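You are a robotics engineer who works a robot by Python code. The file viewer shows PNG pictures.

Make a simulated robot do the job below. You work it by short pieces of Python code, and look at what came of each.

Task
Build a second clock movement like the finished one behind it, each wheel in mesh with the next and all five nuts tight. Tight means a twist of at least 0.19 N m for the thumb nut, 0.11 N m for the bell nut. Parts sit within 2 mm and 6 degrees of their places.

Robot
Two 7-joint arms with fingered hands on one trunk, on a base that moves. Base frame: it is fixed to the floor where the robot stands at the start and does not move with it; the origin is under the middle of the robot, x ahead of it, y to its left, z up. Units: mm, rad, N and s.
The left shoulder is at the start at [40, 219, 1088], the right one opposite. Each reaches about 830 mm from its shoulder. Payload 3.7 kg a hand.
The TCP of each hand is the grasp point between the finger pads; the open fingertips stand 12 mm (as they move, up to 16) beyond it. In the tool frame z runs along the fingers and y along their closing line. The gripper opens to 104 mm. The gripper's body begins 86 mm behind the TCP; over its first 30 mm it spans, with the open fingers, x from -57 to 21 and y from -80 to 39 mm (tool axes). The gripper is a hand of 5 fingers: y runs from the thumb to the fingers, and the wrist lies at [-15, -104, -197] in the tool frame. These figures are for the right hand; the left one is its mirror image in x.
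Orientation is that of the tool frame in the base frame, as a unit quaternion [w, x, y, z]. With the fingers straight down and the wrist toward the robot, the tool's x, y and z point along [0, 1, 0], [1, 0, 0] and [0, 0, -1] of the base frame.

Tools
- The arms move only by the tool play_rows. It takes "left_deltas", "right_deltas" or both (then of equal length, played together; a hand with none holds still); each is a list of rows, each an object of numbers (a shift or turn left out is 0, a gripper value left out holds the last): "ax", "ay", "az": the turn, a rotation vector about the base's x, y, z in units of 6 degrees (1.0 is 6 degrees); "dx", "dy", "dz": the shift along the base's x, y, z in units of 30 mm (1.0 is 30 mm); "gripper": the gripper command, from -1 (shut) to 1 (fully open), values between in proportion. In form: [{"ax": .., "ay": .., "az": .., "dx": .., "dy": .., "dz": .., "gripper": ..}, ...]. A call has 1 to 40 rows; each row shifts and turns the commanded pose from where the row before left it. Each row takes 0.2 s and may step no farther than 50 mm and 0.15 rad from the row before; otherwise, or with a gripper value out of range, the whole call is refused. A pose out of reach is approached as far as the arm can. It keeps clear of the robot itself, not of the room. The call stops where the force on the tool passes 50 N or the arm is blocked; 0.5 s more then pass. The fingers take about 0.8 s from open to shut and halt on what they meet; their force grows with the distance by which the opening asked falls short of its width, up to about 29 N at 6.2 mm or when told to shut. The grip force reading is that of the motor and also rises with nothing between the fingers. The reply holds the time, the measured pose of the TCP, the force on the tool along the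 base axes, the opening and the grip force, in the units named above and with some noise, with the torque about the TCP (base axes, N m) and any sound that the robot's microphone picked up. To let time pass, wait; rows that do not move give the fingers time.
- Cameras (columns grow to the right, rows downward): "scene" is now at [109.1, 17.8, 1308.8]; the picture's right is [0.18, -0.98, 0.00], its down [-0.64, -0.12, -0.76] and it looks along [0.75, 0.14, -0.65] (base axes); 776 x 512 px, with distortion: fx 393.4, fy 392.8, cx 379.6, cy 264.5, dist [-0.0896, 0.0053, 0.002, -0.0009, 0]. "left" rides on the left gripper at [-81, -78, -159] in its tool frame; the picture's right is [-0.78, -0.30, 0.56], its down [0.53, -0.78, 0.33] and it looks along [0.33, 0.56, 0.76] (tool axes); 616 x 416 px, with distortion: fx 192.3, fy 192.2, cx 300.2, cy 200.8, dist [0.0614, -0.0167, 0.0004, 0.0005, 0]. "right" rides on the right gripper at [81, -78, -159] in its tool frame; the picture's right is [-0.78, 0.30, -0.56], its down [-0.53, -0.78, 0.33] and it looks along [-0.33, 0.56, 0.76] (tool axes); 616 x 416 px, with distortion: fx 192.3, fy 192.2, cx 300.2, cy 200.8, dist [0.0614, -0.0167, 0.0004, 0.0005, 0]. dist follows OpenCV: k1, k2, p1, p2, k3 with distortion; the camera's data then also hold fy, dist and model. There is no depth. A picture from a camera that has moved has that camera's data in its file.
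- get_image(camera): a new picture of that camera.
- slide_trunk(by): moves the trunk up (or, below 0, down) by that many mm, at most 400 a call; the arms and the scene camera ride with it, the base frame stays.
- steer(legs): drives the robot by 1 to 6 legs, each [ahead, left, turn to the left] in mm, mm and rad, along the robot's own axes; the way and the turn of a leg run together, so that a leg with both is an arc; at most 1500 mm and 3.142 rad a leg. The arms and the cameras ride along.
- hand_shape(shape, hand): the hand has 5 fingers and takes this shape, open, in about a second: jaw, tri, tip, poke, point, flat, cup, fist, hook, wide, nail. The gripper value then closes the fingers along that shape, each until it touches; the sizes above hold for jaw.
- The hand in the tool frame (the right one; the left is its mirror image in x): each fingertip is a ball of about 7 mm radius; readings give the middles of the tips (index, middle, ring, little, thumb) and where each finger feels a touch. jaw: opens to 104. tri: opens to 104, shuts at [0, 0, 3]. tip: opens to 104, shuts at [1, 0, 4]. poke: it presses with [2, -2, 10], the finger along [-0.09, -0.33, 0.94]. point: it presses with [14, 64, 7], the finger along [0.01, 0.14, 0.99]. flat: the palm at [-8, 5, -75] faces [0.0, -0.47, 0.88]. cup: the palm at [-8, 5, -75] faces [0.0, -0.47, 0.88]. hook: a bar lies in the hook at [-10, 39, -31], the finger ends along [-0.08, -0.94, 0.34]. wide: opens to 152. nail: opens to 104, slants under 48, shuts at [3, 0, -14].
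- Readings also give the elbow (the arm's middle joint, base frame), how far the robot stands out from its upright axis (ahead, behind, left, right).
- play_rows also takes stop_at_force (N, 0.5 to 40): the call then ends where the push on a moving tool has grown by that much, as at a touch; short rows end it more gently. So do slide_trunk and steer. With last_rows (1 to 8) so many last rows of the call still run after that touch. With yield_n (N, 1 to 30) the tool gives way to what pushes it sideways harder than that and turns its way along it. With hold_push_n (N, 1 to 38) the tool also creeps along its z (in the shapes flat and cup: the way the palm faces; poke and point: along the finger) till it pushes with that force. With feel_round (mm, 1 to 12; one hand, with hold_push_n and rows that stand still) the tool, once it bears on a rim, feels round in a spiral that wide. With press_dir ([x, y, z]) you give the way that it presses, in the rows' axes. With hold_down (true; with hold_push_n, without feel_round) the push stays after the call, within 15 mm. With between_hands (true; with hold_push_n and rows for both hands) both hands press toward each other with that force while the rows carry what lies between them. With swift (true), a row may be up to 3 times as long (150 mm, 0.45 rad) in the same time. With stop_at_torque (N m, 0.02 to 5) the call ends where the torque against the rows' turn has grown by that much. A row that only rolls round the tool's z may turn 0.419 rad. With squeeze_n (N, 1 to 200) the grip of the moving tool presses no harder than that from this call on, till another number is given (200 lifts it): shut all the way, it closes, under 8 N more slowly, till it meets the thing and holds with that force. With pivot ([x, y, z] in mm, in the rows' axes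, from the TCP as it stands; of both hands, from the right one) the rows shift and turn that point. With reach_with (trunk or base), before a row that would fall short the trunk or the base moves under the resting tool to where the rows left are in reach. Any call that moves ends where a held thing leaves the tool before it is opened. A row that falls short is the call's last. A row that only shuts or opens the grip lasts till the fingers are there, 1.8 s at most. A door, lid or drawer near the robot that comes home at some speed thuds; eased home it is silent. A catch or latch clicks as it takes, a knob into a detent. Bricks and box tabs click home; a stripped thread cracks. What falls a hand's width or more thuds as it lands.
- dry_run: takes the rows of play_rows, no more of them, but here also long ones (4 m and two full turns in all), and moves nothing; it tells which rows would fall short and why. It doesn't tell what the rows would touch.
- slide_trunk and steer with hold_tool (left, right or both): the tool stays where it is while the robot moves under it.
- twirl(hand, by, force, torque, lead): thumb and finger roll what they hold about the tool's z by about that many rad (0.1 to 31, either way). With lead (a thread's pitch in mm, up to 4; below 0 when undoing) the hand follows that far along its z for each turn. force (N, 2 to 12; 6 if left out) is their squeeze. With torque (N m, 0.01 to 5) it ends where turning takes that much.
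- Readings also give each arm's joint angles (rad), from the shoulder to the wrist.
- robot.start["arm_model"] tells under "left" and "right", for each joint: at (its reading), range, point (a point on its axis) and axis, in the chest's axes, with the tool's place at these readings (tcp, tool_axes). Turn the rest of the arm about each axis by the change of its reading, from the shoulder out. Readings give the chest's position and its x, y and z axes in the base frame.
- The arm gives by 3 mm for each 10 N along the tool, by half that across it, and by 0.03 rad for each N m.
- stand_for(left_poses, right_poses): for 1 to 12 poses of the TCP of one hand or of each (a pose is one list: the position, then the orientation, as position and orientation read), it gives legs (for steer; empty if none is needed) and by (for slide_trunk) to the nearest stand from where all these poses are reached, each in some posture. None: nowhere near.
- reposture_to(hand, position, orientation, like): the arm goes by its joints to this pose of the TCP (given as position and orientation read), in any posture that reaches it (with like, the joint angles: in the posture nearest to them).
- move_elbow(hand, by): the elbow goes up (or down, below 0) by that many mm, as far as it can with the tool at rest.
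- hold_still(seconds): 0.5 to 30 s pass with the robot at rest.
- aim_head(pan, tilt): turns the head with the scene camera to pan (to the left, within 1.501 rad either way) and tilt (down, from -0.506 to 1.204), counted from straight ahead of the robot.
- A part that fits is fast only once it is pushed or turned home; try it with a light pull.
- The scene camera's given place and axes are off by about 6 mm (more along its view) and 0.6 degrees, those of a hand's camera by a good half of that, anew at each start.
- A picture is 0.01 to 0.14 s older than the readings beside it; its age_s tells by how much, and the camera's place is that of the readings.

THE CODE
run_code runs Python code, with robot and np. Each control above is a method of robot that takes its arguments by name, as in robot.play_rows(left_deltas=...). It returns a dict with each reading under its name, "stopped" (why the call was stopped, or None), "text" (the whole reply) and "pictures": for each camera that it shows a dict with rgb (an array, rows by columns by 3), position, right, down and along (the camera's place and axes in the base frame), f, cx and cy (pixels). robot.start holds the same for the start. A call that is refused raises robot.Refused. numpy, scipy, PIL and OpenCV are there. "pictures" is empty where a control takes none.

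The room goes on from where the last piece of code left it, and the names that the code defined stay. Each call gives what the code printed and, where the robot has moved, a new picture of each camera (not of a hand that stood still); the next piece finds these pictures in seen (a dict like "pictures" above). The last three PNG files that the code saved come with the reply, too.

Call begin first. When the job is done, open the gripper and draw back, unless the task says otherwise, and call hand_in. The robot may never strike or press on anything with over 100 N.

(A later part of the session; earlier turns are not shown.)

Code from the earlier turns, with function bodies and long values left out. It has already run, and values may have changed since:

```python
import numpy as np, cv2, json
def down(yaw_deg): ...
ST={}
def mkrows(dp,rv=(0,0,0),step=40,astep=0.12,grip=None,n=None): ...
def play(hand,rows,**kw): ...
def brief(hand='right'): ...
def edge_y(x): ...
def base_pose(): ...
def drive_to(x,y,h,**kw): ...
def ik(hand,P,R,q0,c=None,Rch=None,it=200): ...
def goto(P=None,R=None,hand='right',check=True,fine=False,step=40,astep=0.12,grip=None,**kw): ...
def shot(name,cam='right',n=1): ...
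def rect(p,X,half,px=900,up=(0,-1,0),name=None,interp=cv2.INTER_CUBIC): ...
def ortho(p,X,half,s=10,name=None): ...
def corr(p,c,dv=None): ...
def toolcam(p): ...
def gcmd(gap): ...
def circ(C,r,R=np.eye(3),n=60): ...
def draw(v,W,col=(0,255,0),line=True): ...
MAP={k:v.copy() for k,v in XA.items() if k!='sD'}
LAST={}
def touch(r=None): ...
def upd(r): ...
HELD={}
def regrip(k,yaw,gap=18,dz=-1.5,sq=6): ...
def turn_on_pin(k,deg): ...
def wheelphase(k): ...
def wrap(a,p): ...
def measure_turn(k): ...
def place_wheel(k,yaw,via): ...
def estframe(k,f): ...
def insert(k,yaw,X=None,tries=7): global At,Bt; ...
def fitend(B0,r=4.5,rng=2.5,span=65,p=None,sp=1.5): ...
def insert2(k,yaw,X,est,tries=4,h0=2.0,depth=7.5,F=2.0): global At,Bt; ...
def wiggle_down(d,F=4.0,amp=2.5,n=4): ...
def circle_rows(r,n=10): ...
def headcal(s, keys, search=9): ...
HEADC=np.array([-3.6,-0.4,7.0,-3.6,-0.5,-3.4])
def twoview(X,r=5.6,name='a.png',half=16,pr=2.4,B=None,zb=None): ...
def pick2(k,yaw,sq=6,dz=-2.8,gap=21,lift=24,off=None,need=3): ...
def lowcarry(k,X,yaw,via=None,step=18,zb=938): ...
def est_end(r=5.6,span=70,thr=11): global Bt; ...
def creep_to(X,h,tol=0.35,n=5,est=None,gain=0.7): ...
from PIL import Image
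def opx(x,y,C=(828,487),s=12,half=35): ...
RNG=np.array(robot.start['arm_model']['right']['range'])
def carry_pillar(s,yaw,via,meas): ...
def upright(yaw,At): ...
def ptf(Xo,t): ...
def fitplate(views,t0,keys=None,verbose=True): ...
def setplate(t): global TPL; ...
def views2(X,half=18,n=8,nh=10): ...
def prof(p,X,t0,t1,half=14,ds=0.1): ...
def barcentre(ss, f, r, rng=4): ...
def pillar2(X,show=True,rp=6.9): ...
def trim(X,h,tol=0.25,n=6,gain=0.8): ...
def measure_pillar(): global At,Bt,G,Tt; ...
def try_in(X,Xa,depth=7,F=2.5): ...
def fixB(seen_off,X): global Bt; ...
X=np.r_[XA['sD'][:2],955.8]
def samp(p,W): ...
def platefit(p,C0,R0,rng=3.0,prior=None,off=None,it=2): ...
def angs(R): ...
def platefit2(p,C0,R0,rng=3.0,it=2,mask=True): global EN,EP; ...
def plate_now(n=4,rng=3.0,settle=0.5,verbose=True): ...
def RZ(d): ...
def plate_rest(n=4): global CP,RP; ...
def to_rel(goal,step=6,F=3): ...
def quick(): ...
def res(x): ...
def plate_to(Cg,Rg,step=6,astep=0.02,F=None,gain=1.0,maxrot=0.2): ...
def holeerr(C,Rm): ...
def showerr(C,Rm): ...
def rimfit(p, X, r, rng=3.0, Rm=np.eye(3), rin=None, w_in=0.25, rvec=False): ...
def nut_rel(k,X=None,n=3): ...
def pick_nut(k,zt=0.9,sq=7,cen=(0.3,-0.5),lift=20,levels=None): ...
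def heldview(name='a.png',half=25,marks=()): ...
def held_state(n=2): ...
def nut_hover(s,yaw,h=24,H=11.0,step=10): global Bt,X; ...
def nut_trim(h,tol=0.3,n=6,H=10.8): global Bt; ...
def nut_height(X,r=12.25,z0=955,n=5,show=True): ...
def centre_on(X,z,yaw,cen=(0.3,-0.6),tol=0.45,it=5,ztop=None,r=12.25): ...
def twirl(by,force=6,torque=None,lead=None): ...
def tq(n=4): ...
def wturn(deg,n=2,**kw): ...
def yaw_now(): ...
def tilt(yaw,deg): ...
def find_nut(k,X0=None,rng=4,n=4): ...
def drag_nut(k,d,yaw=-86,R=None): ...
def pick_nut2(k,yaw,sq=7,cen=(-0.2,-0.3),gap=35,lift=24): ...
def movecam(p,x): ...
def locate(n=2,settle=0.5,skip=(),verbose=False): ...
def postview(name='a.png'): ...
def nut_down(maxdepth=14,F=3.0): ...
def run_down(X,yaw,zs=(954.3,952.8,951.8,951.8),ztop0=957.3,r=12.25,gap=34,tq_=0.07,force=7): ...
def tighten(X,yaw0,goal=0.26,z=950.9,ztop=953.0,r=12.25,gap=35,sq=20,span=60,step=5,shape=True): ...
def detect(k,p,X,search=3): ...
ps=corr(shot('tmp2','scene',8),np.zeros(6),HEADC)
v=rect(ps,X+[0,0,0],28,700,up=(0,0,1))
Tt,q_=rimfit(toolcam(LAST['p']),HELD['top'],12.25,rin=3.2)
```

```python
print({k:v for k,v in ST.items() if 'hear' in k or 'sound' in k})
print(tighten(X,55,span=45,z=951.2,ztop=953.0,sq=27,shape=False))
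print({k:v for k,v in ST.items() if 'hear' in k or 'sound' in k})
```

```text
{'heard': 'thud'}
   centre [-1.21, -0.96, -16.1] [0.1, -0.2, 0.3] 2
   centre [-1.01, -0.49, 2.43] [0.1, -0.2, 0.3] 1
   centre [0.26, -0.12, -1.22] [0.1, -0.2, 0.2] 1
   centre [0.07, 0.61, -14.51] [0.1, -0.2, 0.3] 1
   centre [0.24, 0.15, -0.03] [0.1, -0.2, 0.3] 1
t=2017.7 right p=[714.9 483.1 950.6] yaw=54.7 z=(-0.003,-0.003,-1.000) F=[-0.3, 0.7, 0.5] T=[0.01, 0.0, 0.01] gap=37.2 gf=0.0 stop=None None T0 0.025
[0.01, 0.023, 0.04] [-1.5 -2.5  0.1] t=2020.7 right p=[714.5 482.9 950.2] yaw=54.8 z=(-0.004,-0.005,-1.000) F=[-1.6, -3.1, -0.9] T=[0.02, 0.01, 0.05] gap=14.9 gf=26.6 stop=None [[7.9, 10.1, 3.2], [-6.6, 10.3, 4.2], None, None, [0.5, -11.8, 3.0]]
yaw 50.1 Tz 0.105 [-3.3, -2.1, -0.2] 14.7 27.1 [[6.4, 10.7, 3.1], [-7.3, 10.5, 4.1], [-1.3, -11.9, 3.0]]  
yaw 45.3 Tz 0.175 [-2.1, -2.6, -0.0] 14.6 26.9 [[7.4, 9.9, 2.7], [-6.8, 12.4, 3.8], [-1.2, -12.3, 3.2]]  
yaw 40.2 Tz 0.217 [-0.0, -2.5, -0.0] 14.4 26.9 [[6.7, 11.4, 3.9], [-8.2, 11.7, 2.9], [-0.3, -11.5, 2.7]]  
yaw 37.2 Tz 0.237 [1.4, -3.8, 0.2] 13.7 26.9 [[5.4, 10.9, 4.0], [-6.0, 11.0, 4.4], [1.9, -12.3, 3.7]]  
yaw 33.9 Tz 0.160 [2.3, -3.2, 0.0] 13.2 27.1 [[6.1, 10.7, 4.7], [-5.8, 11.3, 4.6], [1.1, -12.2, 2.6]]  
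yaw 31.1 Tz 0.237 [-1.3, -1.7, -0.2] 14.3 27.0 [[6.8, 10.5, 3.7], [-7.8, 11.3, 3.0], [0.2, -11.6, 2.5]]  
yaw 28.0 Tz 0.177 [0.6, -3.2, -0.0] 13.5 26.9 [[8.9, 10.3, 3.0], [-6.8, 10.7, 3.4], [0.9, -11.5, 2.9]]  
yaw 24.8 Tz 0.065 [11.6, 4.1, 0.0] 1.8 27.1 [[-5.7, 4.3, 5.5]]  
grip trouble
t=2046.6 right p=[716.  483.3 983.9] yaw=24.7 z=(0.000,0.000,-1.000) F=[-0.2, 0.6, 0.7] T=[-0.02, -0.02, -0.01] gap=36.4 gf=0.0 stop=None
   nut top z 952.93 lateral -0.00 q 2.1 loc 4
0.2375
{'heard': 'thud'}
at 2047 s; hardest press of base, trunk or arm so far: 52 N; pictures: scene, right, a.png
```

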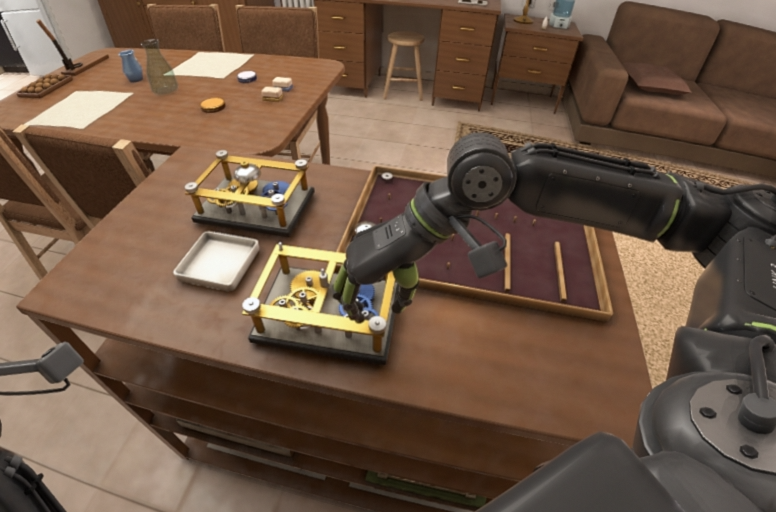

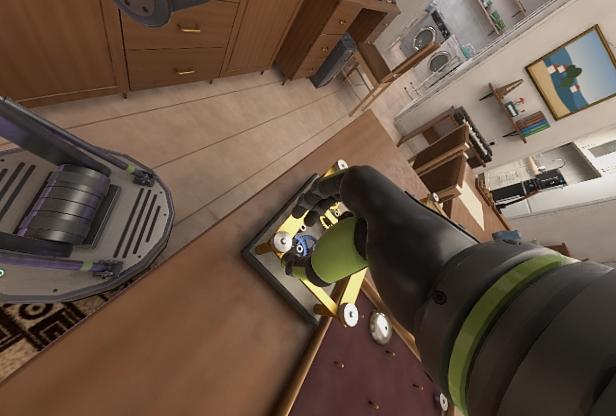

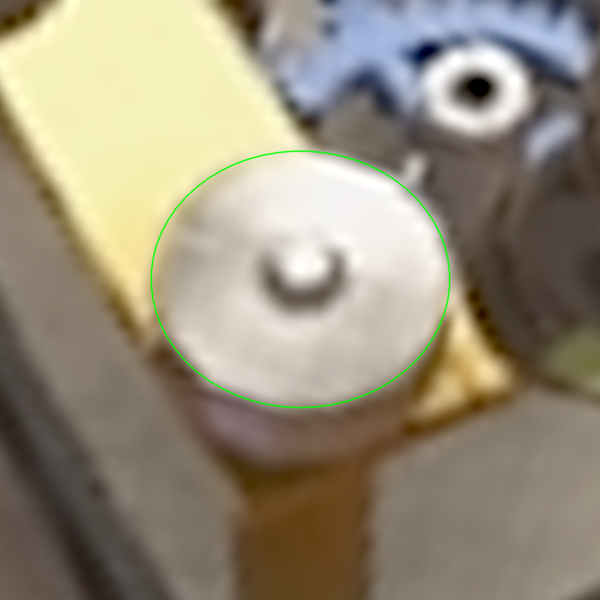

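```python
def stroke(X,yaw0,goal=0.27,z=950.8,ztop=953.0,r=12.25,gap=35,sq=22,deg=24,rows=12):
    play('right',mkrows([0,0,0],grip=gcmd(gap),n=2))
    assert goto(np.r_[X[:2],z+28],down(yaw0),astep=0.1)
    centre_on(X,z+14,yaw0,cen=(-0.3,-0.8),ztop=ztop,tol=0.7,it=3,r=r)
    centre_on(X,z,yaw0,cen=(-0.3,-0.8),ztop=ztop,tol=0.55,it=4,r=r)
    T0,F0=tq(6); print(brief(),touch(),'T0 %.3f'%T0[2])
    play('right',mkrows([0,0,0],grip=-1,n=1),squeeze_n=sq)
    T,F=tq(2); print(np.round(T,3).tolist(),F,ST['right_finger_force'],touch())
    wturn(-deg,n=rows,stop_at_torque=goal)
    print(brief(),touch(),[l for l in ST['text'].split('\n') if 'heard' in l])
    Ts=[ST['right_ft_torque'][2]]
    for i in range(6):
        upd(robot.get_image(camera='right')); Ts.append(ST['right_ft_torque'][2])
    print(Ts,np.mean(Ts))
    T,F=tq(3); print('held %.3f'%T[2],F,touch())
    return T[2]
def letgo(X,gap=35,r=12.25,ztop=953.0):
    play('right',mkrows([0,0,0],grip=gcmd(gap),n=3)); upd(robot.hold_still(seconds=0.5))
    play('right',mkrows([0,0,32],step=8),stop_at_force=4); print(brief())
    nut_height(X,r=r,z0=ztop)
stroke(X,48)
```

```text
centre [1.52, 0.08, -14.06] [0.2, -0.2, -0.2] 2
   centre [0.64, 0.64, -0.03] [0.1, -0.2, -0.2] 2
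   centre [0.66, 0.71, -14.12] [0.1, -0.2, -0.2] 2
   centre [-0.55, -1.38, 0.09] [0.1, -0.2, -0.1] 1
   centre [-0.08, -0.07, 0.51] [0.1, -0.2, -0.2] 1
t=2057.1 right p=[715.7 482.3 951.2] yaw=48.2 z=(-0.001,-0.004,-1.000) F=[0.3, -0.2, 0.0] T=[0.0, 0.03, 0.01] gap=36.4 gf=0.1 stop=None None T0 -0.007
[0.025, -0.005, -0.005] [-0.3  0.9 -0.1] 14.9 [[6.0, 9.4, 4.0], [-6.9, 10.8, 4.2], None, None, [-0.5, -12.1, 2.6]]
t=2064.6 right p=[715.8 483.4 950.5] yaw=25.0 z=(-0.006,0.002,-1.000) F=[-1.6, 1.3, 0.1] T=[0.05, -0.03, 0.28] gap=14.8 gf=22.0 stop=stopped in row 12 (right hand): the torque grew by the amount asked; the commanded pose is now the measured one [[6.6, 10.0, 4.5], [-7.7, 10.4, 3.3], None, None, [-2.4, -11.6, 2.9]] []
[0.28, 0.28, 0.28, 0.28, 0.28, 0.28, 0.28] 0.28
held 0.287 [-0.1  1.   0.1] [[6.3, 11.2, 4.2], [-5.9, 11.2, 4.3], None, None, [0.9, -11.7, 3.2]]
at 2066 s; hardest press of base, trunk or arm so far: 52 N; pictures: scene, right
```

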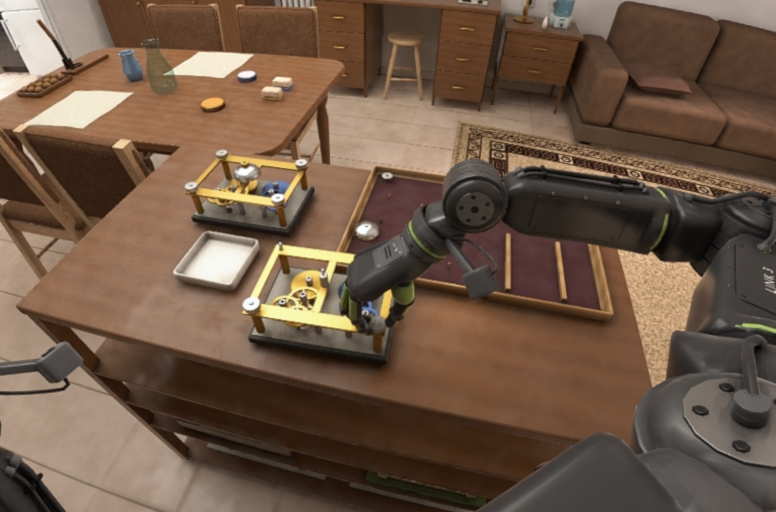

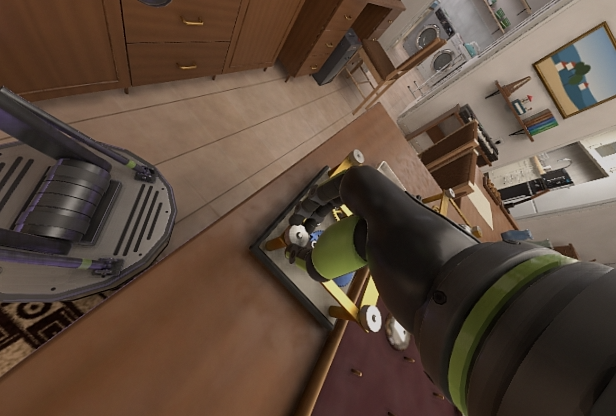

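```python
letgo(X)
ok=goto([715,440,1030],down(0),astep=0.12) and goto([660,280,1030],down(-70),astep=0.12)
assert ok
print(edge_y(770))
drive_to(770,886,-0.788)
print(base_pose(),brief(),ST['chest position'],ST['left_elbow'])
q0=np.array(ST['right_joint angles'])
for P,yaw in (([833,31,889],-80),([815,70,877],-80),([820,223,880],-80),([820,223,880],0),([596,30,877],-95),([917,383,955],0),([917,383,955],40),([917,383,955],-30),([816,434,980],0),([816,434,980],40),([816,434,980],-80)):
    q,e=ik('right',np.array(P,float),down(yaw),q0)
    m=np.minimum(q-RNG[:,0],RNG[:,1]-q)
    print(P,yaw,round(float(e),2),round(float(m.min()),2),int(m.argmin()))
```

```text
t=2069.9 right p=[714.9 483.2 982.2] yaw=24.6 z=(-0.007,-0.000,-1.000) F=[-0.1, 0.8, -0.3] T=[0.01, 0.01, -0.02] gap=36.1 gf=0.0 stop=None
   nut top z 953.09 lateral 0.09 q 2.3 loc 4
556.0488
drive None [773.4 870.6] -0.785
(np.float64(773.4), np.float64(870.6), np.float64(-0.7851860143305511)) t=2076.5 right p=[ 845.2  290.  1026.4] yaw=-69.8 z=(0.000,0.000,-1.000) F=[0.3, -0.2, -0.3] T=[0.0, 0.0, 0.0] gap=36.1 gf=0.1 stop=None [773.4, 870.6, 1189.5] [1001.4, 935.3, 884.3]
[833, 31, 889] -80 0.0 0.68 3
[815, 70, 877] -80 0.0 1.03 3
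[820, 223, 880] -80 0.0 0.69 3
[820, 223, 880] 0 0.0 0.91 4
[596, 30, 877] -95 0.0 0.87 3
[917, 383, 955] 0 0.0 0.51 3
[917, 383, 955] 40 0.0 0.75 5
[917, 383, 955] -30 0.0 0.33 3
[816, 434, 980] 0 0.0 0.18 3
[816, 434, 980] 40 0.0 0.44 3
[816, 434, 980] -80 0.14 0.02 3
at 2076 s; hardest press of base, trunk or arm so far: 52 N; pictures: scene, right, left, a.png
```

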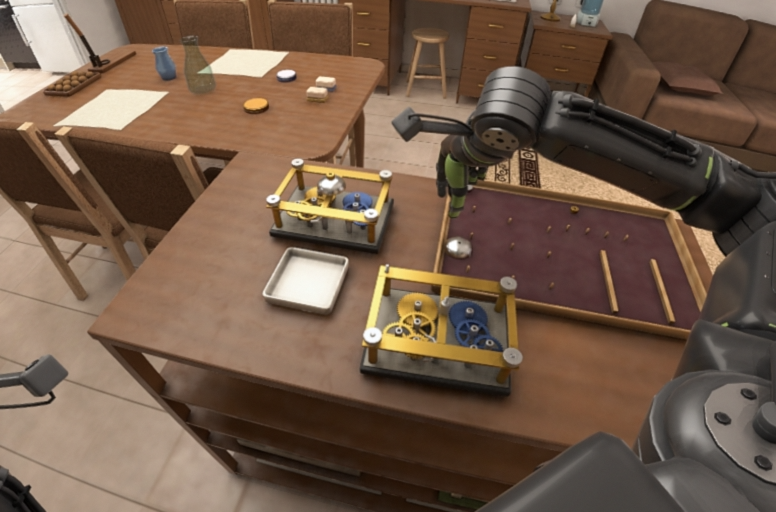

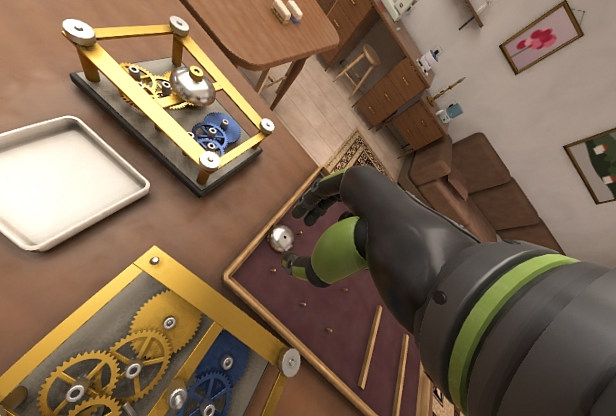

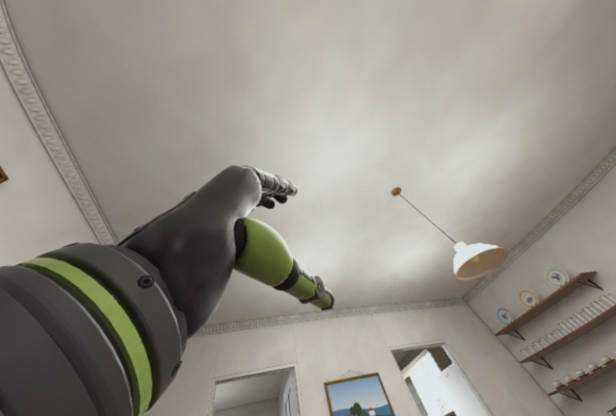

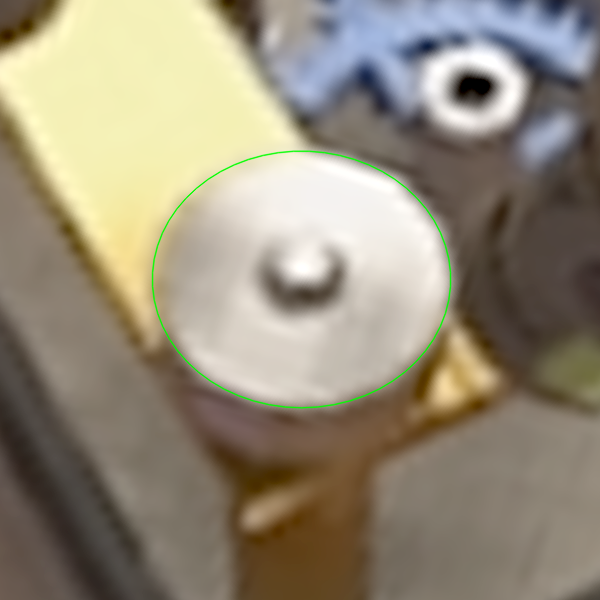

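```python
drive_to(772,888,-0.788); print(base_pose())
assert goto([800,130,1000],down(-80),astep=0.12)
upd(robot.hand_shape(shape='poke',hand='right'))
locate(n=4,verbose=True); print(list(LAST['ob']))
drag_nut('N1',(-40,23),yaw=-80)
```

```text
drive None [771. 890.] -0.785
(np.float64(771.0), np.float64(890.0), np.float64(-0.7852567406859035))
loc [ 800.2  127.9 1001.1] read [ 800.3  127.7 1001. ] cam [ 800.   127.3 1001.5] n 2 rms 0.13
['BELL', 'N1']
   N1 [833.6, 30.2, 880.4] 2.63 loc ['NB']
t=2086.1 right p=[830.1  32.3 895.1] yaw=-80.0 z=(-0.001,0.008,-1.000) F=[0.8, -0.1, -0.4] T=[-0.03, -0.03, -0.01] gap=0.0 gf=0.0 stop=None
t=2088.6 right p=[830.2  30.3 887.7] yaw=-80.0 z=(-0.001,0.008,-1.000) F=[-0.2, 1.1, 0.5] T=[-0.01, -0.01, 0.05] gap=0.0 gf=0.1 stop=stopped in row 10 (right hand): the force on the tool changed by as much as was asked; the commanded pose now lies on the row's line, as far along as the tool got [[0.2, 3.5, 10.2], None, None, None, None]
t=2092.8 right p=[792.5  54.4 886.4] yaw=-79.9 z=(-0.000,0.004,-1.000) F=[0.0, -0.5, 0.0] T=[0.0, 0.01, -0.01] gap=0.0 gf=0.1 stop=None None
   N1 [800.7, 55.1, 880.4] 2.38 loc ['NB']
   N1 [801.2, 55.8, 880.4] 1.19 loc ['NB']
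at 2095 s; hardest press of base, trunk or arm so far: 52 N; pictures: scene, right, left, a.png
```

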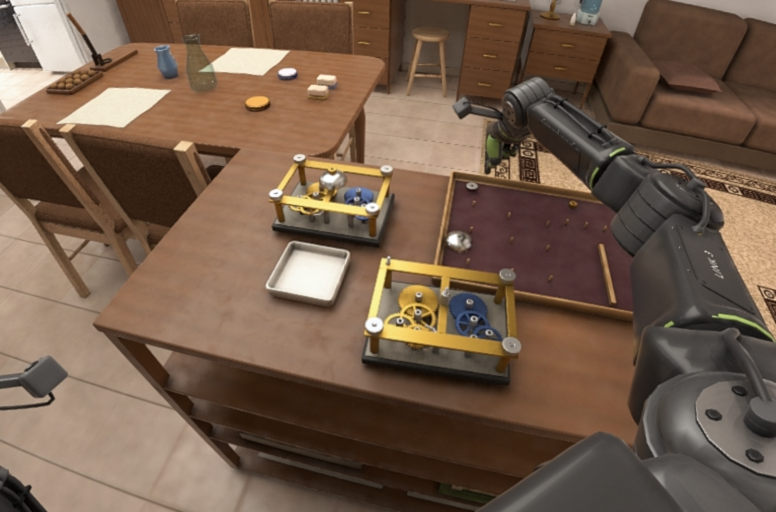

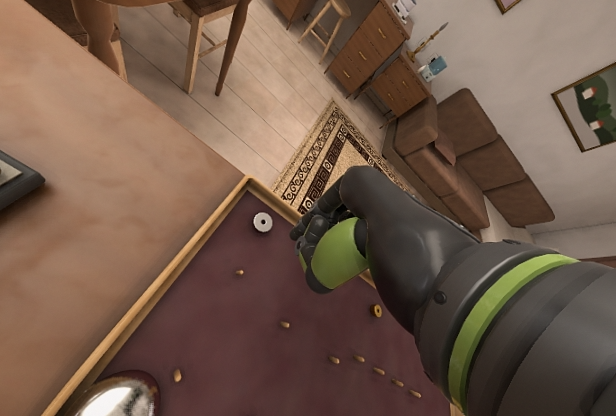

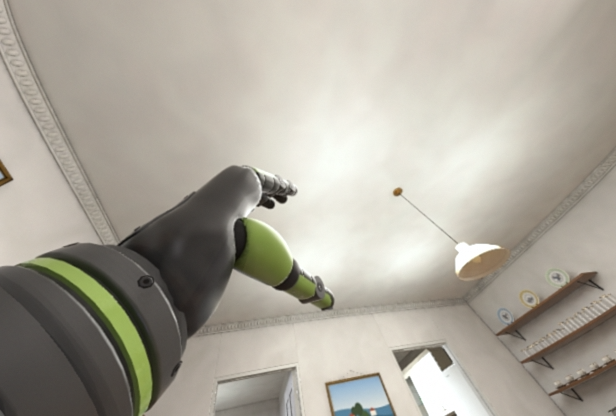

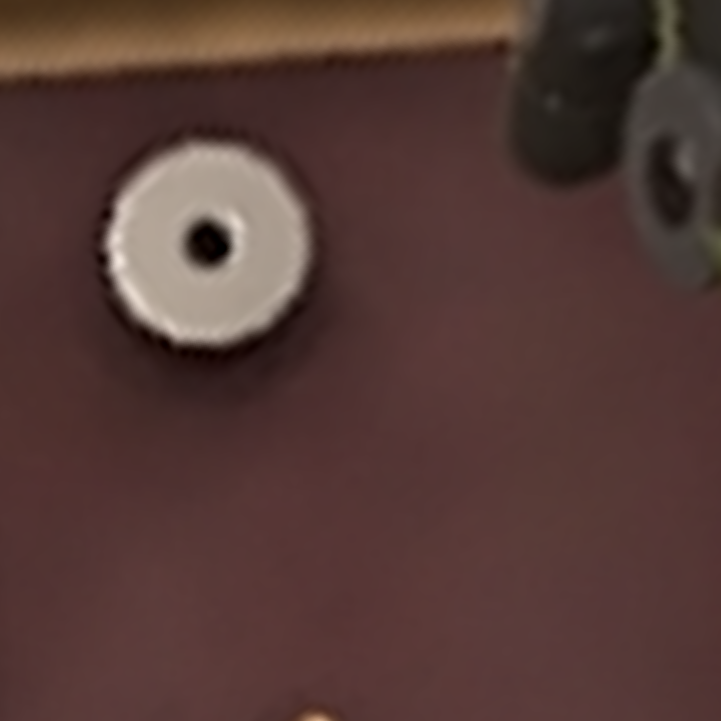

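```python
MAP['N1']=np.array([820.1,41.2,879.5])
import inspect
brief()
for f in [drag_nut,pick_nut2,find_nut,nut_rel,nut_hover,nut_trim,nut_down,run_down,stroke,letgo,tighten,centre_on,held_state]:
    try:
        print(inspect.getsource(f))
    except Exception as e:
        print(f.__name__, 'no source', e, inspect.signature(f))
```

```text
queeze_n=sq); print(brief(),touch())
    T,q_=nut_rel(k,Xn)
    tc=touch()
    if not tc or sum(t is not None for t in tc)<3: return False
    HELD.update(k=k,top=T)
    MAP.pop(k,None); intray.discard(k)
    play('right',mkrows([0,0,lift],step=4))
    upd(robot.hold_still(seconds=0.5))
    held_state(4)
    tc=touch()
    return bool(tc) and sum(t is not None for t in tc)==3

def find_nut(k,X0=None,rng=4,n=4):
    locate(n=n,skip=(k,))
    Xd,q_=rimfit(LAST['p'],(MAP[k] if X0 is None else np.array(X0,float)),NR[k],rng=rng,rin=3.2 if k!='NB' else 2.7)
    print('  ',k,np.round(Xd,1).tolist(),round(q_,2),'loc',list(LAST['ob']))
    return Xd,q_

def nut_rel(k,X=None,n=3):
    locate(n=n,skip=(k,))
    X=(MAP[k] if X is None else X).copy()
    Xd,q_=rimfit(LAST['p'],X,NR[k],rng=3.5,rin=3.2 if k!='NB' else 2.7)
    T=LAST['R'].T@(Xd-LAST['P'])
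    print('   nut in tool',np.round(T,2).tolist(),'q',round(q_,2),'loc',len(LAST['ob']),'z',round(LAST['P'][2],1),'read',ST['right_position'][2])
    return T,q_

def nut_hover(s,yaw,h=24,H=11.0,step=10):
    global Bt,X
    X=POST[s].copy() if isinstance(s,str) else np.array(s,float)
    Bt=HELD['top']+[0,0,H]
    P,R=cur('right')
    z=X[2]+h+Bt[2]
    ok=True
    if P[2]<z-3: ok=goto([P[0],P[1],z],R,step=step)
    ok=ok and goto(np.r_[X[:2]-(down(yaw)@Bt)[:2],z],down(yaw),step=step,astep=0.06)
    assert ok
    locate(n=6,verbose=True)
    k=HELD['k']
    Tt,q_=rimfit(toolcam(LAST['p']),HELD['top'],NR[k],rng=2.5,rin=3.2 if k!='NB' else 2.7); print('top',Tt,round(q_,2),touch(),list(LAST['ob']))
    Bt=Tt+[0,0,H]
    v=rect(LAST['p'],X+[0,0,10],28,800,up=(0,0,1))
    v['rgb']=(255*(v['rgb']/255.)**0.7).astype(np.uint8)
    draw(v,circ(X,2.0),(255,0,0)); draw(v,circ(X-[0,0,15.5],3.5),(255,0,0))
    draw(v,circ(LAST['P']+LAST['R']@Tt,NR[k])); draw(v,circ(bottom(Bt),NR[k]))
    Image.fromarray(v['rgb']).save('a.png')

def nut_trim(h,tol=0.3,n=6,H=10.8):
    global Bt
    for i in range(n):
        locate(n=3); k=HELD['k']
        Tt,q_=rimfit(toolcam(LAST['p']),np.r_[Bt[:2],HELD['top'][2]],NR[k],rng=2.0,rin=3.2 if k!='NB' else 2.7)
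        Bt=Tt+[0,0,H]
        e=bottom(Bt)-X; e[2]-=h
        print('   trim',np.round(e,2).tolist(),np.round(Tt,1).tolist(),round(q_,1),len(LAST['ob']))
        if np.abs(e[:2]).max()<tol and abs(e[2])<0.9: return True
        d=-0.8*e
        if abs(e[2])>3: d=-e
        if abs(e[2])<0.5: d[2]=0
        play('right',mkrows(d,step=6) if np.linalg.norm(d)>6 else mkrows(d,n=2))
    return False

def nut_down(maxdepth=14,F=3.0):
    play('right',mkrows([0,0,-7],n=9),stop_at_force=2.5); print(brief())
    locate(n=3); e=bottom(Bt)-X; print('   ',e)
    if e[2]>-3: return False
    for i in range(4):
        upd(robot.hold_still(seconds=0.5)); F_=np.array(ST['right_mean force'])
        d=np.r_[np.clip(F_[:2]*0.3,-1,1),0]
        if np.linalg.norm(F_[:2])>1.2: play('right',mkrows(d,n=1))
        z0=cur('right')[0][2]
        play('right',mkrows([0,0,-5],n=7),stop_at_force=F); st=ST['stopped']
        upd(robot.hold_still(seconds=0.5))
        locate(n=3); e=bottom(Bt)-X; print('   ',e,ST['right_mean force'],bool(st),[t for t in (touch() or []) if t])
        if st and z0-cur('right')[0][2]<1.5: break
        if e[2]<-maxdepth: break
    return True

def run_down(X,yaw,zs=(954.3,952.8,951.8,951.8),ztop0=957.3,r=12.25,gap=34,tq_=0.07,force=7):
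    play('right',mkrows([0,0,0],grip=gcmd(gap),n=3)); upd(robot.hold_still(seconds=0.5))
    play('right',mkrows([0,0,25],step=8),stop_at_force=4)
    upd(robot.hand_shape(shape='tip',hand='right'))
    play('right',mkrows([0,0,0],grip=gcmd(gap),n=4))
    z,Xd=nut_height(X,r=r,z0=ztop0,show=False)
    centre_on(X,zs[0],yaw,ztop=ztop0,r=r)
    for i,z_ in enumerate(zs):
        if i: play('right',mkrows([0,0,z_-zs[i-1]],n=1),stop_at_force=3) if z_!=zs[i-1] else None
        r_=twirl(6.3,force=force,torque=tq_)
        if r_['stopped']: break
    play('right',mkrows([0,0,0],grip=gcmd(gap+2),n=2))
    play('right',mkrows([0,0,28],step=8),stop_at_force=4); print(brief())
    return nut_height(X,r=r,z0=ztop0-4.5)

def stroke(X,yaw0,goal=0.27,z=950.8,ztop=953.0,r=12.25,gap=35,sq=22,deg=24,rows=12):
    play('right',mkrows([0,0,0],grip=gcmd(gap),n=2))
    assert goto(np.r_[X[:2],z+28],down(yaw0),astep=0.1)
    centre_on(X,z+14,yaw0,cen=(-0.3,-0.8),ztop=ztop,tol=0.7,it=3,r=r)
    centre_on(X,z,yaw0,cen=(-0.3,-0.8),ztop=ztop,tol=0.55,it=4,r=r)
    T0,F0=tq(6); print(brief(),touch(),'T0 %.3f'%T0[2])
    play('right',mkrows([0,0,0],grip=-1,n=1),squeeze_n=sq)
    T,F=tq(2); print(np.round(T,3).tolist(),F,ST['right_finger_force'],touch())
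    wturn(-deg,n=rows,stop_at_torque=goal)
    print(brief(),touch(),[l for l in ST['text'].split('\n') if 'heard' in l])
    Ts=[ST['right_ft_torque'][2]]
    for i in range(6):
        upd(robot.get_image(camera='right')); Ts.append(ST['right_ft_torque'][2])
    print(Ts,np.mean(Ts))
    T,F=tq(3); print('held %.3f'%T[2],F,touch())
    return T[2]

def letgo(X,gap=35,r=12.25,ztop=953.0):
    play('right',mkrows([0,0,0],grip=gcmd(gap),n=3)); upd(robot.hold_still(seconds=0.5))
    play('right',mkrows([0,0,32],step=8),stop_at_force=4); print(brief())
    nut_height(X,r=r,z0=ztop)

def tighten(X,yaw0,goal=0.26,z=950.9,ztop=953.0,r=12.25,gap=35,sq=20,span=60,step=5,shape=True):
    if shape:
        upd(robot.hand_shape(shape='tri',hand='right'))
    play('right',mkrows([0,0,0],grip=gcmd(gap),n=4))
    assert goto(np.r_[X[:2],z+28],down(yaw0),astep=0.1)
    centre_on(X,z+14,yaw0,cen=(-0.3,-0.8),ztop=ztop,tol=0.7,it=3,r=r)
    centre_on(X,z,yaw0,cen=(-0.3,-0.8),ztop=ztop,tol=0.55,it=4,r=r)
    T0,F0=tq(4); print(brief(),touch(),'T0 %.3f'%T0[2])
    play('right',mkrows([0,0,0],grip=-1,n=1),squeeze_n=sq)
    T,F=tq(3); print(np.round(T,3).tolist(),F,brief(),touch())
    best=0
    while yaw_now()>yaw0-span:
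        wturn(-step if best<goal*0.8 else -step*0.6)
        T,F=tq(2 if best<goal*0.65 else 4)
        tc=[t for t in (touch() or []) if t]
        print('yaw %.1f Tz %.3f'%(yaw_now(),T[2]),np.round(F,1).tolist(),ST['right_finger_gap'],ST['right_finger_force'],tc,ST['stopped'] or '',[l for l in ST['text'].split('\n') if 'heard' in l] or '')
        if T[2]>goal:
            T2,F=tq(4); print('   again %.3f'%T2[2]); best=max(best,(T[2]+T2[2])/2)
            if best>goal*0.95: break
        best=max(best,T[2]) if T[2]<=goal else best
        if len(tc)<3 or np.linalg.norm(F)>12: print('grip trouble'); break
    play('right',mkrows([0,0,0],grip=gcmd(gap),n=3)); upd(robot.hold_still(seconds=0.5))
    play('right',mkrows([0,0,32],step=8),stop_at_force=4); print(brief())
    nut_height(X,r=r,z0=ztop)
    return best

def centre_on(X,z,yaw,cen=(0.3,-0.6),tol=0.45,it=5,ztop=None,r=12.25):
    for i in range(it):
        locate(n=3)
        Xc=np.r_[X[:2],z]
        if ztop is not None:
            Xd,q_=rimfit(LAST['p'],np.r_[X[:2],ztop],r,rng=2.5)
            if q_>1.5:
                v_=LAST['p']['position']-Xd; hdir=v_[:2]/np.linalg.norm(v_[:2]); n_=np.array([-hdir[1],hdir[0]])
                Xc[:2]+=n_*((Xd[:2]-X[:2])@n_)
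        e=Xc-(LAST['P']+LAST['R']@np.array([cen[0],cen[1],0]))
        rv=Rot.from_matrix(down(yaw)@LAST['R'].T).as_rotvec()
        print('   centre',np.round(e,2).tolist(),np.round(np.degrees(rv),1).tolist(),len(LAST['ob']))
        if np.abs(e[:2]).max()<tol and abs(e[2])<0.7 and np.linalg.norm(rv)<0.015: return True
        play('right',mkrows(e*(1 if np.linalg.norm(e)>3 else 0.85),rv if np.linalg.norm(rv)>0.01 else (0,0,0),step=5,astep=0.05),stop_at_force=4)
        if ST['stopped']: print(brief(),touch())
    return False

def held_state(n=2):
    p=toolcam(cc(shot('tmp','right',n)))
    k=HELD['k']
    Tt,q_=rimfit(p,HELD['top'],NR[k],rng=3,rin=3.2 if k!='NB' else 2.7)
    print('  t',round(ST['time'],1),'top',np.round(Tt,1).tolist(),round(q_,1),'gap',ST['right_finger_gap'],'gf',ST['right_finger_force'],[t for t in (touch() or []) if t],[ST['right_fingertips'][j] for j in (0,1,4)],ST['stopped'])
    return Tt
at 2095 s; hardest press of base, trunk or arm so far: 52 N; pictures: none, as the robot has not moved
```

```python
print(brief())
```

```text
t=2095.3 right p=[790.8  53.2 932.1] yaw=-79.9 z=(-0.000,0.004,-1.000) F=[-0.4, 1.1, 0.6] T=[0.06, 0.04, 0.0] gap=0.0 gf=0.1 stop=None
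at 2095 s; hardest press of base, trunk or arm so far: 52 N; pictures: none, as the robot has not moved
```

```python
Xn,q_=find_nut('N1',[820.1,41.2,879.5],rng=5)
v=ortho(LAST['p'],np.array([815,60,879.5]),70,5)
draw(v,circ(Xn,12.25)) if False else None
Image.fromarray(v['rgb'] if isinstance(v,dict) else v).save('a.png')
Image.fromarray(LAST['p']['rgb']).resize((1232,832)).save('b.png')
print(MAP.keys())
```

```text
N1 [820.3, 40.9, 879.5] 3.22 loc ['NB']
dict_keys(['BELL', 'NB', 'a_G2', 'a_B2', 'a_G3', 'f_NB', 'f_N3', 'f_B2', 'f_B3', 'a_B3', 'a_G4', 'a_FLY', 'r_C', 'N1'])
at 2096 s; hardest press of base, trunk or arm so far: 52 N; pictures: scene, a.png, b.png
```

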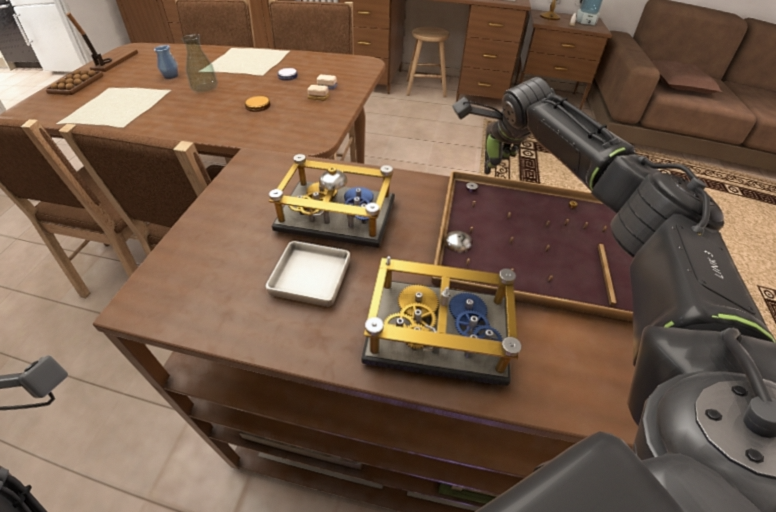

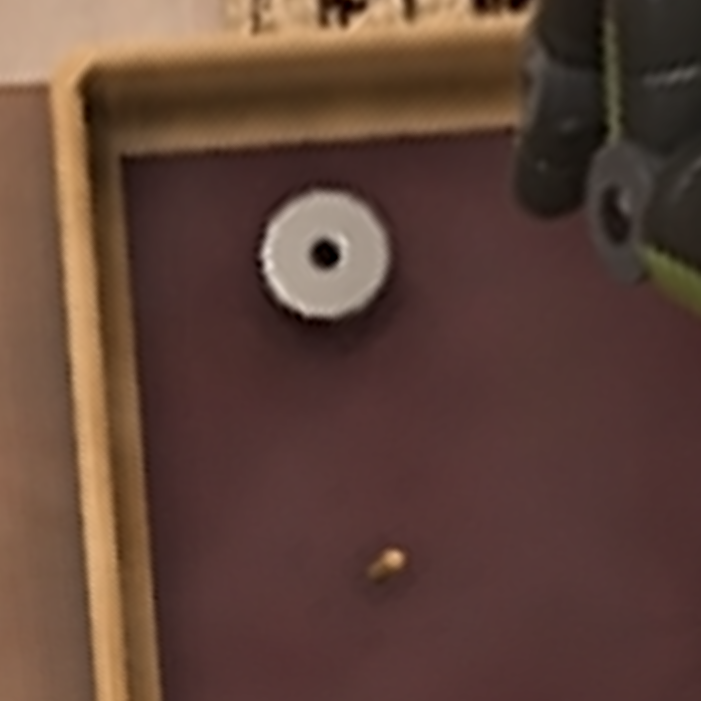

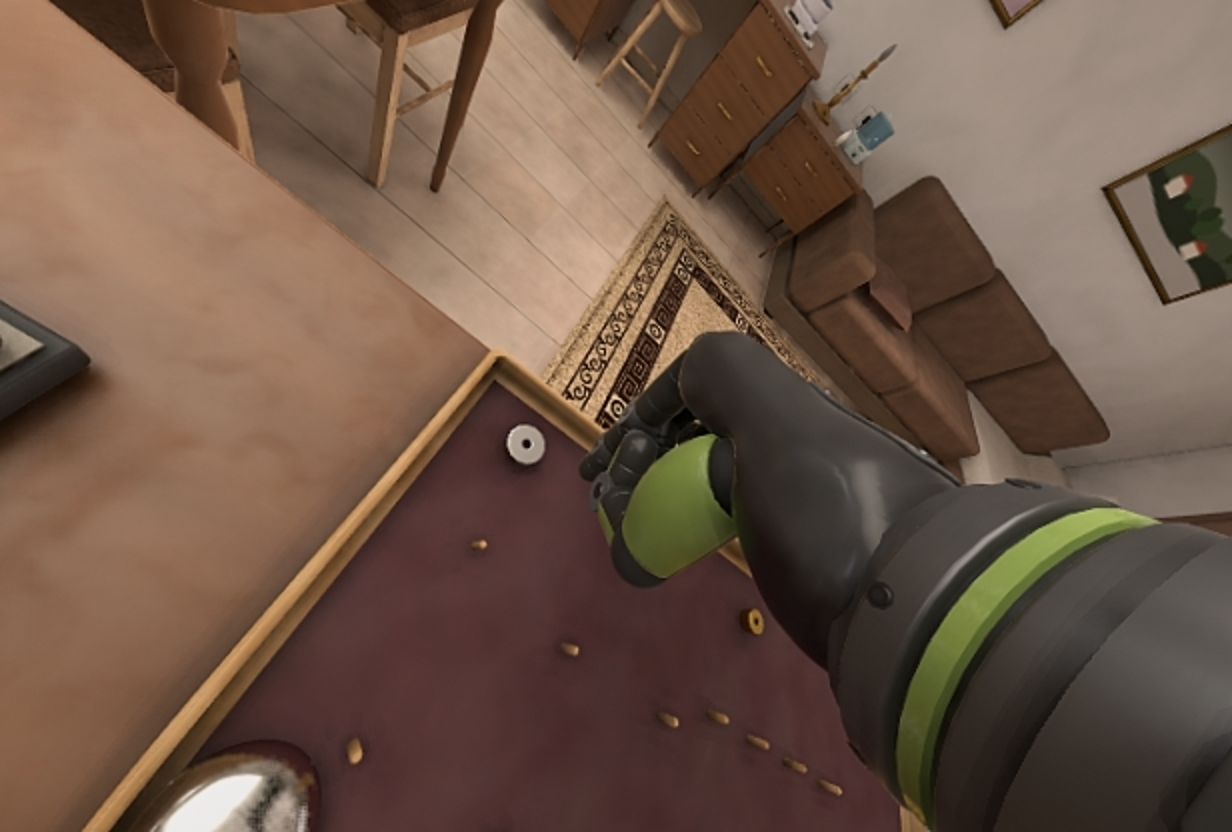

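```python
MAP['N1']=Xn
print(drag_nut('N1',(-3.5,22),yaw=-80), MAP.get('N1'))
```

```text
N1 [820.1, 41.2, 879.5] 2.7 loc ['NB']
t=2100.2 right p=[815.9  42.8 894.6] yaw=-79.8 z=(-0.002,-0.000,-1.000) F=[-0.2, 0.4, -0.4] T=[0.01, 0.01, 0.02] gap=0.0 gf=0.1 stop=None
t=2102.5 right p=[816.5  42.5 888.3] yaw=-79.8 z=(0.000,0.000,-1.000) F=[0.0, -0.9, 0.3] T=[-0.02, -0.03, 0.03] gap=0.0 gf=0.0 stop=stopped in row 9 (right hand): the force on the tool changed by as much as was asked; the commanded pose now lies on the row's line, as far along as the tool got None
t=2104.9 right p=[812.4  64.4 887.4] yaw=-79.8 z=(0.000,-0.002,-1.000) F=[0.6, -0.5, 1.4] T=[-0.01, 0.05, -0.01] gap=0.0 gf=0.1 stop=None [[0.0, 3.2, 9.7], None, None, None, None]
   N1 [815.5, 61.9, 879.5] 3.84 loc []
   N1 [815.4, 61.8, 879.5] 1.66 loc []
True [815.4  61.8 879.5]
at 2107 s; hardest press of base, trunk or arm so far: 52 N; pictures: scene, right, a.png
```

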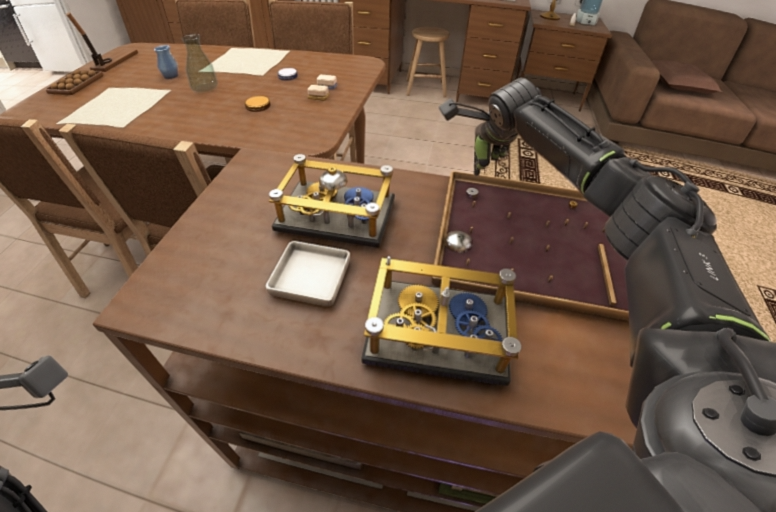

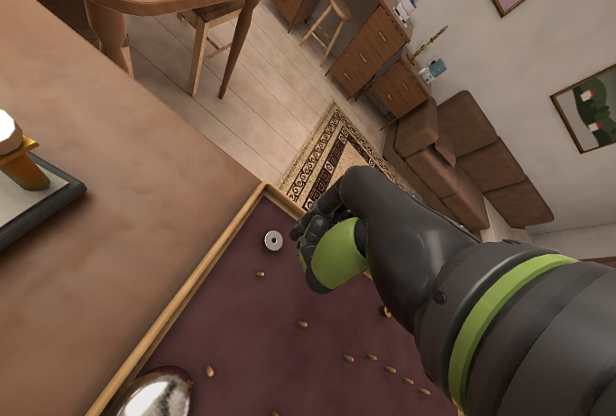

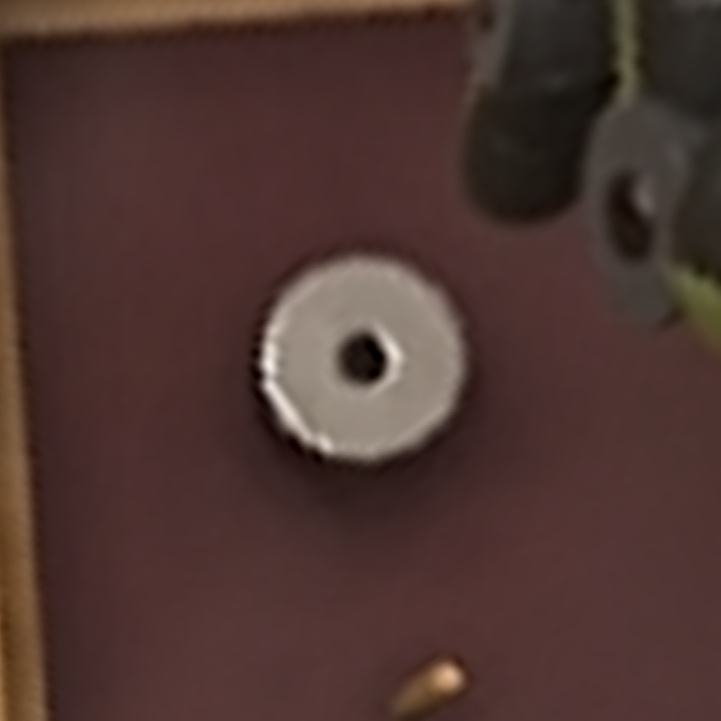

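```python
play('right',mkrows([0,0,15],step=8))
upd(robot.hand_shape(shape='tri',hand='right'))
ok=pick_nut2('N1',-88)
print(ok,brief(),touch())
```

```text
N1 [816.1, 61.9, 879.5] 2.75 loc []
   nut in tool [0.63, -1.31, 41.72] q 2.5 loc 0 z 921.2 read 922.9
   nut in tool [-1.65, 1.12, 14.08] q 2.54 loc 0 z 893.6 read 893.6
   nut in tool [-1.06, 0.89, 15.45] q 2.35 loc 0 z 894.9 read 892.1
   nut in tool [1.0, -1.31, 12.23] q 2.58 loc 0 z 891.7 read 892.5
   nut in tool [0.09, 0.18, 14.04] q 2.49 loc 0 z 893.5 read 893.1
   nut in tool [0.11, 0.02, 1.19] q 2.45 loc 0 z 880.7 read 881.0
t=2122.4 right p=[816.2  62.6 876.8] yaw=-87.8 z=(-0.004,0.002,-1.000) F=[0.4, -0.2, 0.2] T=[0.01, 0.03, 0.02] gap=35.7 gf=0.1 stop=stopped in row 9 (right hand): the force on the tool changed by as much as was asked; the commanded pose now lies on the row's line, as far along as the tool got None
   nut in tool [-0.69, 0.68, -1.51] q 2.66 loc 0 z 878.0 read 877.7
t=2125.1 right p=[816.8  60.6 877.9] yaw=-88.4 z=(-0.002,-0.000,-1.000) F=[-0.1, 0.3, 4.2] T=[0.03, 0.03, 0.02] gap=16.8 gf=7.0 stop=None [[5.5, 11.6, 8.7], [-6.2, 8.9, 4.1], None, None, [1.2, -20.0, 7.8]]
   nut in tool [-0.51, -2.05, -1.85] q 2.37 loc 0 z 877.7 read 877.5
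  t 2127.8 top [-0.6, -2.2, -1.8] 2.1 gap 15.9 gf 7.2 [[5.8, 9.2, 4.1], [-7.8, 9.0, 3.6], [-1.3, -13.9, 2.6]] [[9.0, 12.7, 3.8], [-9.0, 14.0, 4.2], [-0.4, -20.6, 3.1]] None
True t=2127.8 right p=[814.7  61.9 899.6] yaw=-88.4 z=(-0.004,-0.000,-1.000) F=[0.1, -0.8, -1.4] T=[0.01, 0.01, 0.01] gap=15.9 gf=7.2 stop=None [[5.8, 9.2, 4.1], [-7.8, 9.0, 3.6], None, None, [-1.3, -13.9, 2.6]]
at 2128 s; hardest press of base, trunk or arm so far: 52 N; pictures: scene, right
```

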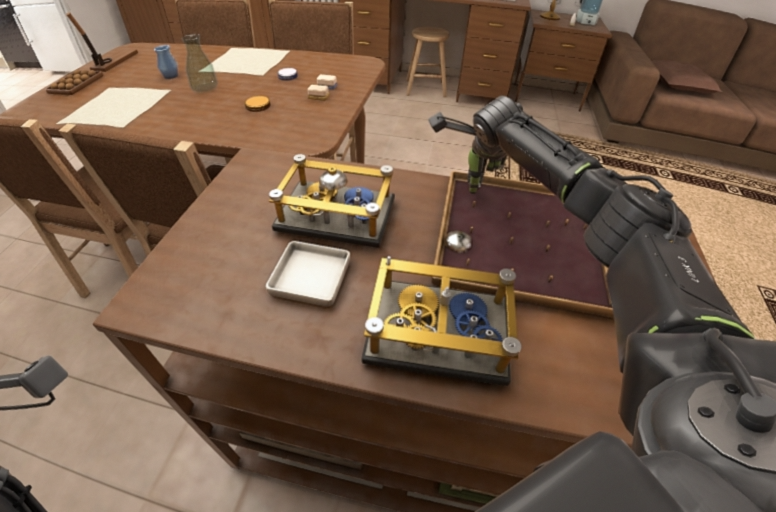

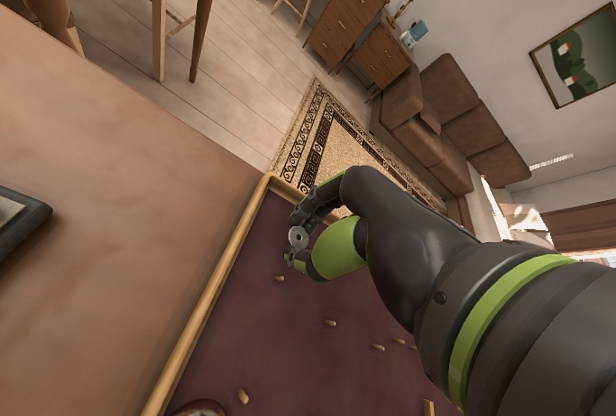

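```python
ok=goto([805,120,915],down(-75),step=12,astep=0.06); held_state(); print(ST['right_elbow'])
ok=ok and goto([830,230,935],down(-40),step=12,astep=0.06); held_state(); print(ST['right_elbow'])
ok=ok and goto([880,290,992],down(-10),step=12,astep=0.06); held_state(); print(ST['right_elbow'],ok,brief())
```

```text
t 2130.0 top [-0.7, -2.6, -1.8] 2.1 gap 15.2 gf 6.7 [[5.9, 7.7, 4.4], [-6.7, 8.5, 4.3], [-1.0, -15.1, 3.5]] [[9.0, 12.3, 3.9], [-8.8, 12.4, 4.0], [0.3, -20.0, 3.9]] None
[529.1, 414.6, 1112.5]
  t 2132.7 top [-0.8, -2.4, -1.8] 2.2 gap 15.5 gf 6.8 [[4.2, 8.4, 4.0], [-6.6, 9.2, 4.3], [-0.7, -13.4, 2.8]] [[8.2, 13.1, 3.1], [-8.8, 12.4, 4.0], [0.3, -20.0, 3.9]] None
[475.8, 437.4, 1138.8]
  t 2134.9 top [-1.0, -2.2, -1.8] 2.2 gap 15.5 gf 7.2 [[5.7, 9.6, 4.1], [-6.5, 8.8, 3.4], [-0.6, -14.0, 3.8]] [[8.2, 13.1, 3.1], [-8.8, 12.4, 4.0], [0.3, -20.0, 3.9]] None
[496.4, 423.1, 1137.4] True t=2134.9 right p=[877.8 290.6 991.1] yaw=-10.0 z=(0.001,-0.004,-1.000) F=[0.1, 0.1, -0.2] T=[0.0, 0.0, -0.03] gap=15.5 gf=7.2 stop=None
at 2135 s; hardest press of base, trunk or arm so far: 52 N; pictures: scene, right
```

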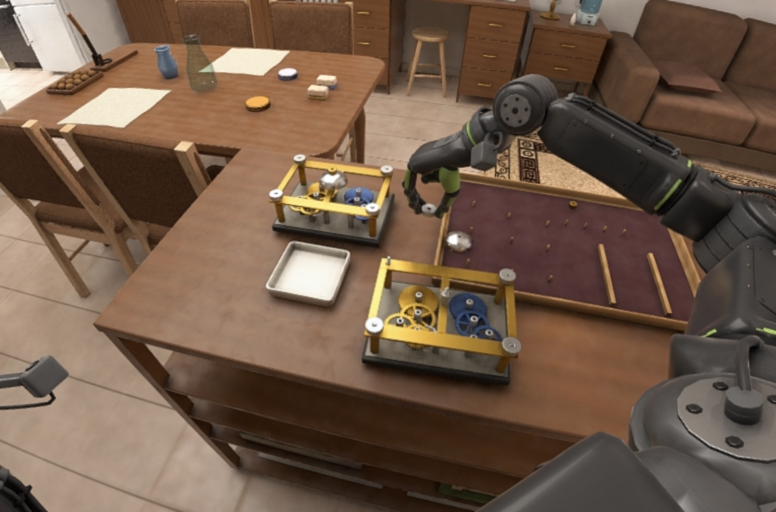

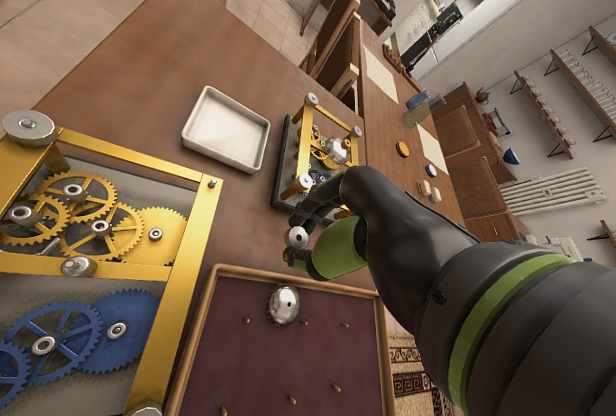

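```python
HELD['top']=held_state(3)
nut_hover('sA',5)
print(brief())
ok=nut_trim(2.0,tol=0.4); print(ok,brief())
postview()
```

```text
t 2134.9 top [-1.0, -2.2, -1.8] 2.2 gap 15.5 gf 7.2 [[5.7, 9.6, 4.1], [-6.5, 8.8, 3.4], [-0.6, -14.0, 3.8]] [[8.2, 13.1, 3.1], [-8.8, 12.4, 4.0], [0.3, -20.0, 3.9]] None
loc [921.9 385.1 989.1] read [919.8 384.4 990.2] cam [922.7 384.3 989.4] n 4 rms 0.15
top [-0.9 -2.3 -1.8] 1.99 [[6.2, 9.0, 3.4], [-5.5, 9.1, 4.6], None, None, [-1.1, -13.9, 2.5]] ['BELL', 'a_G2', 'a_B2', 'a_G3']
t=2138.1 right p=[919.8 384.4 990.2] yaw=5.1 z=(-0.004,0.001,-1.000) F=[0.1, -0.3, 0.1] T=[-0.01, -0.03, -0.02] gap=14.9 gf=7.3 stop=None
   trim [2.9, 0.54, 22.36] [-0.9, -2.3, -1.8] 1.8 5
   trim [-2.24, 0.67, 0.48] [-0.8, -2.4, -1.8] 1.8 5
   trim [0.24, -0.76, -0.88] [-0.8, -2.4, -1.8] 1.7 4
   trim [0.02, 0.25, 0.62] [-0.7, -2.4, -1.8] 1.8 5
True t=2142.4 right p=[917.4 383.9 967.3] yaw=5.1 z=(-0.004,0.001,-1.000) F=[0.5, 0.1, 0.2] T=[0.01, 0.04, -0.01] gap=15.7 gf=7.5 stop=None
at 2142 s; hardest press of base, trunk or arm so far: 52 N; pictures: scene, right, a.png
```

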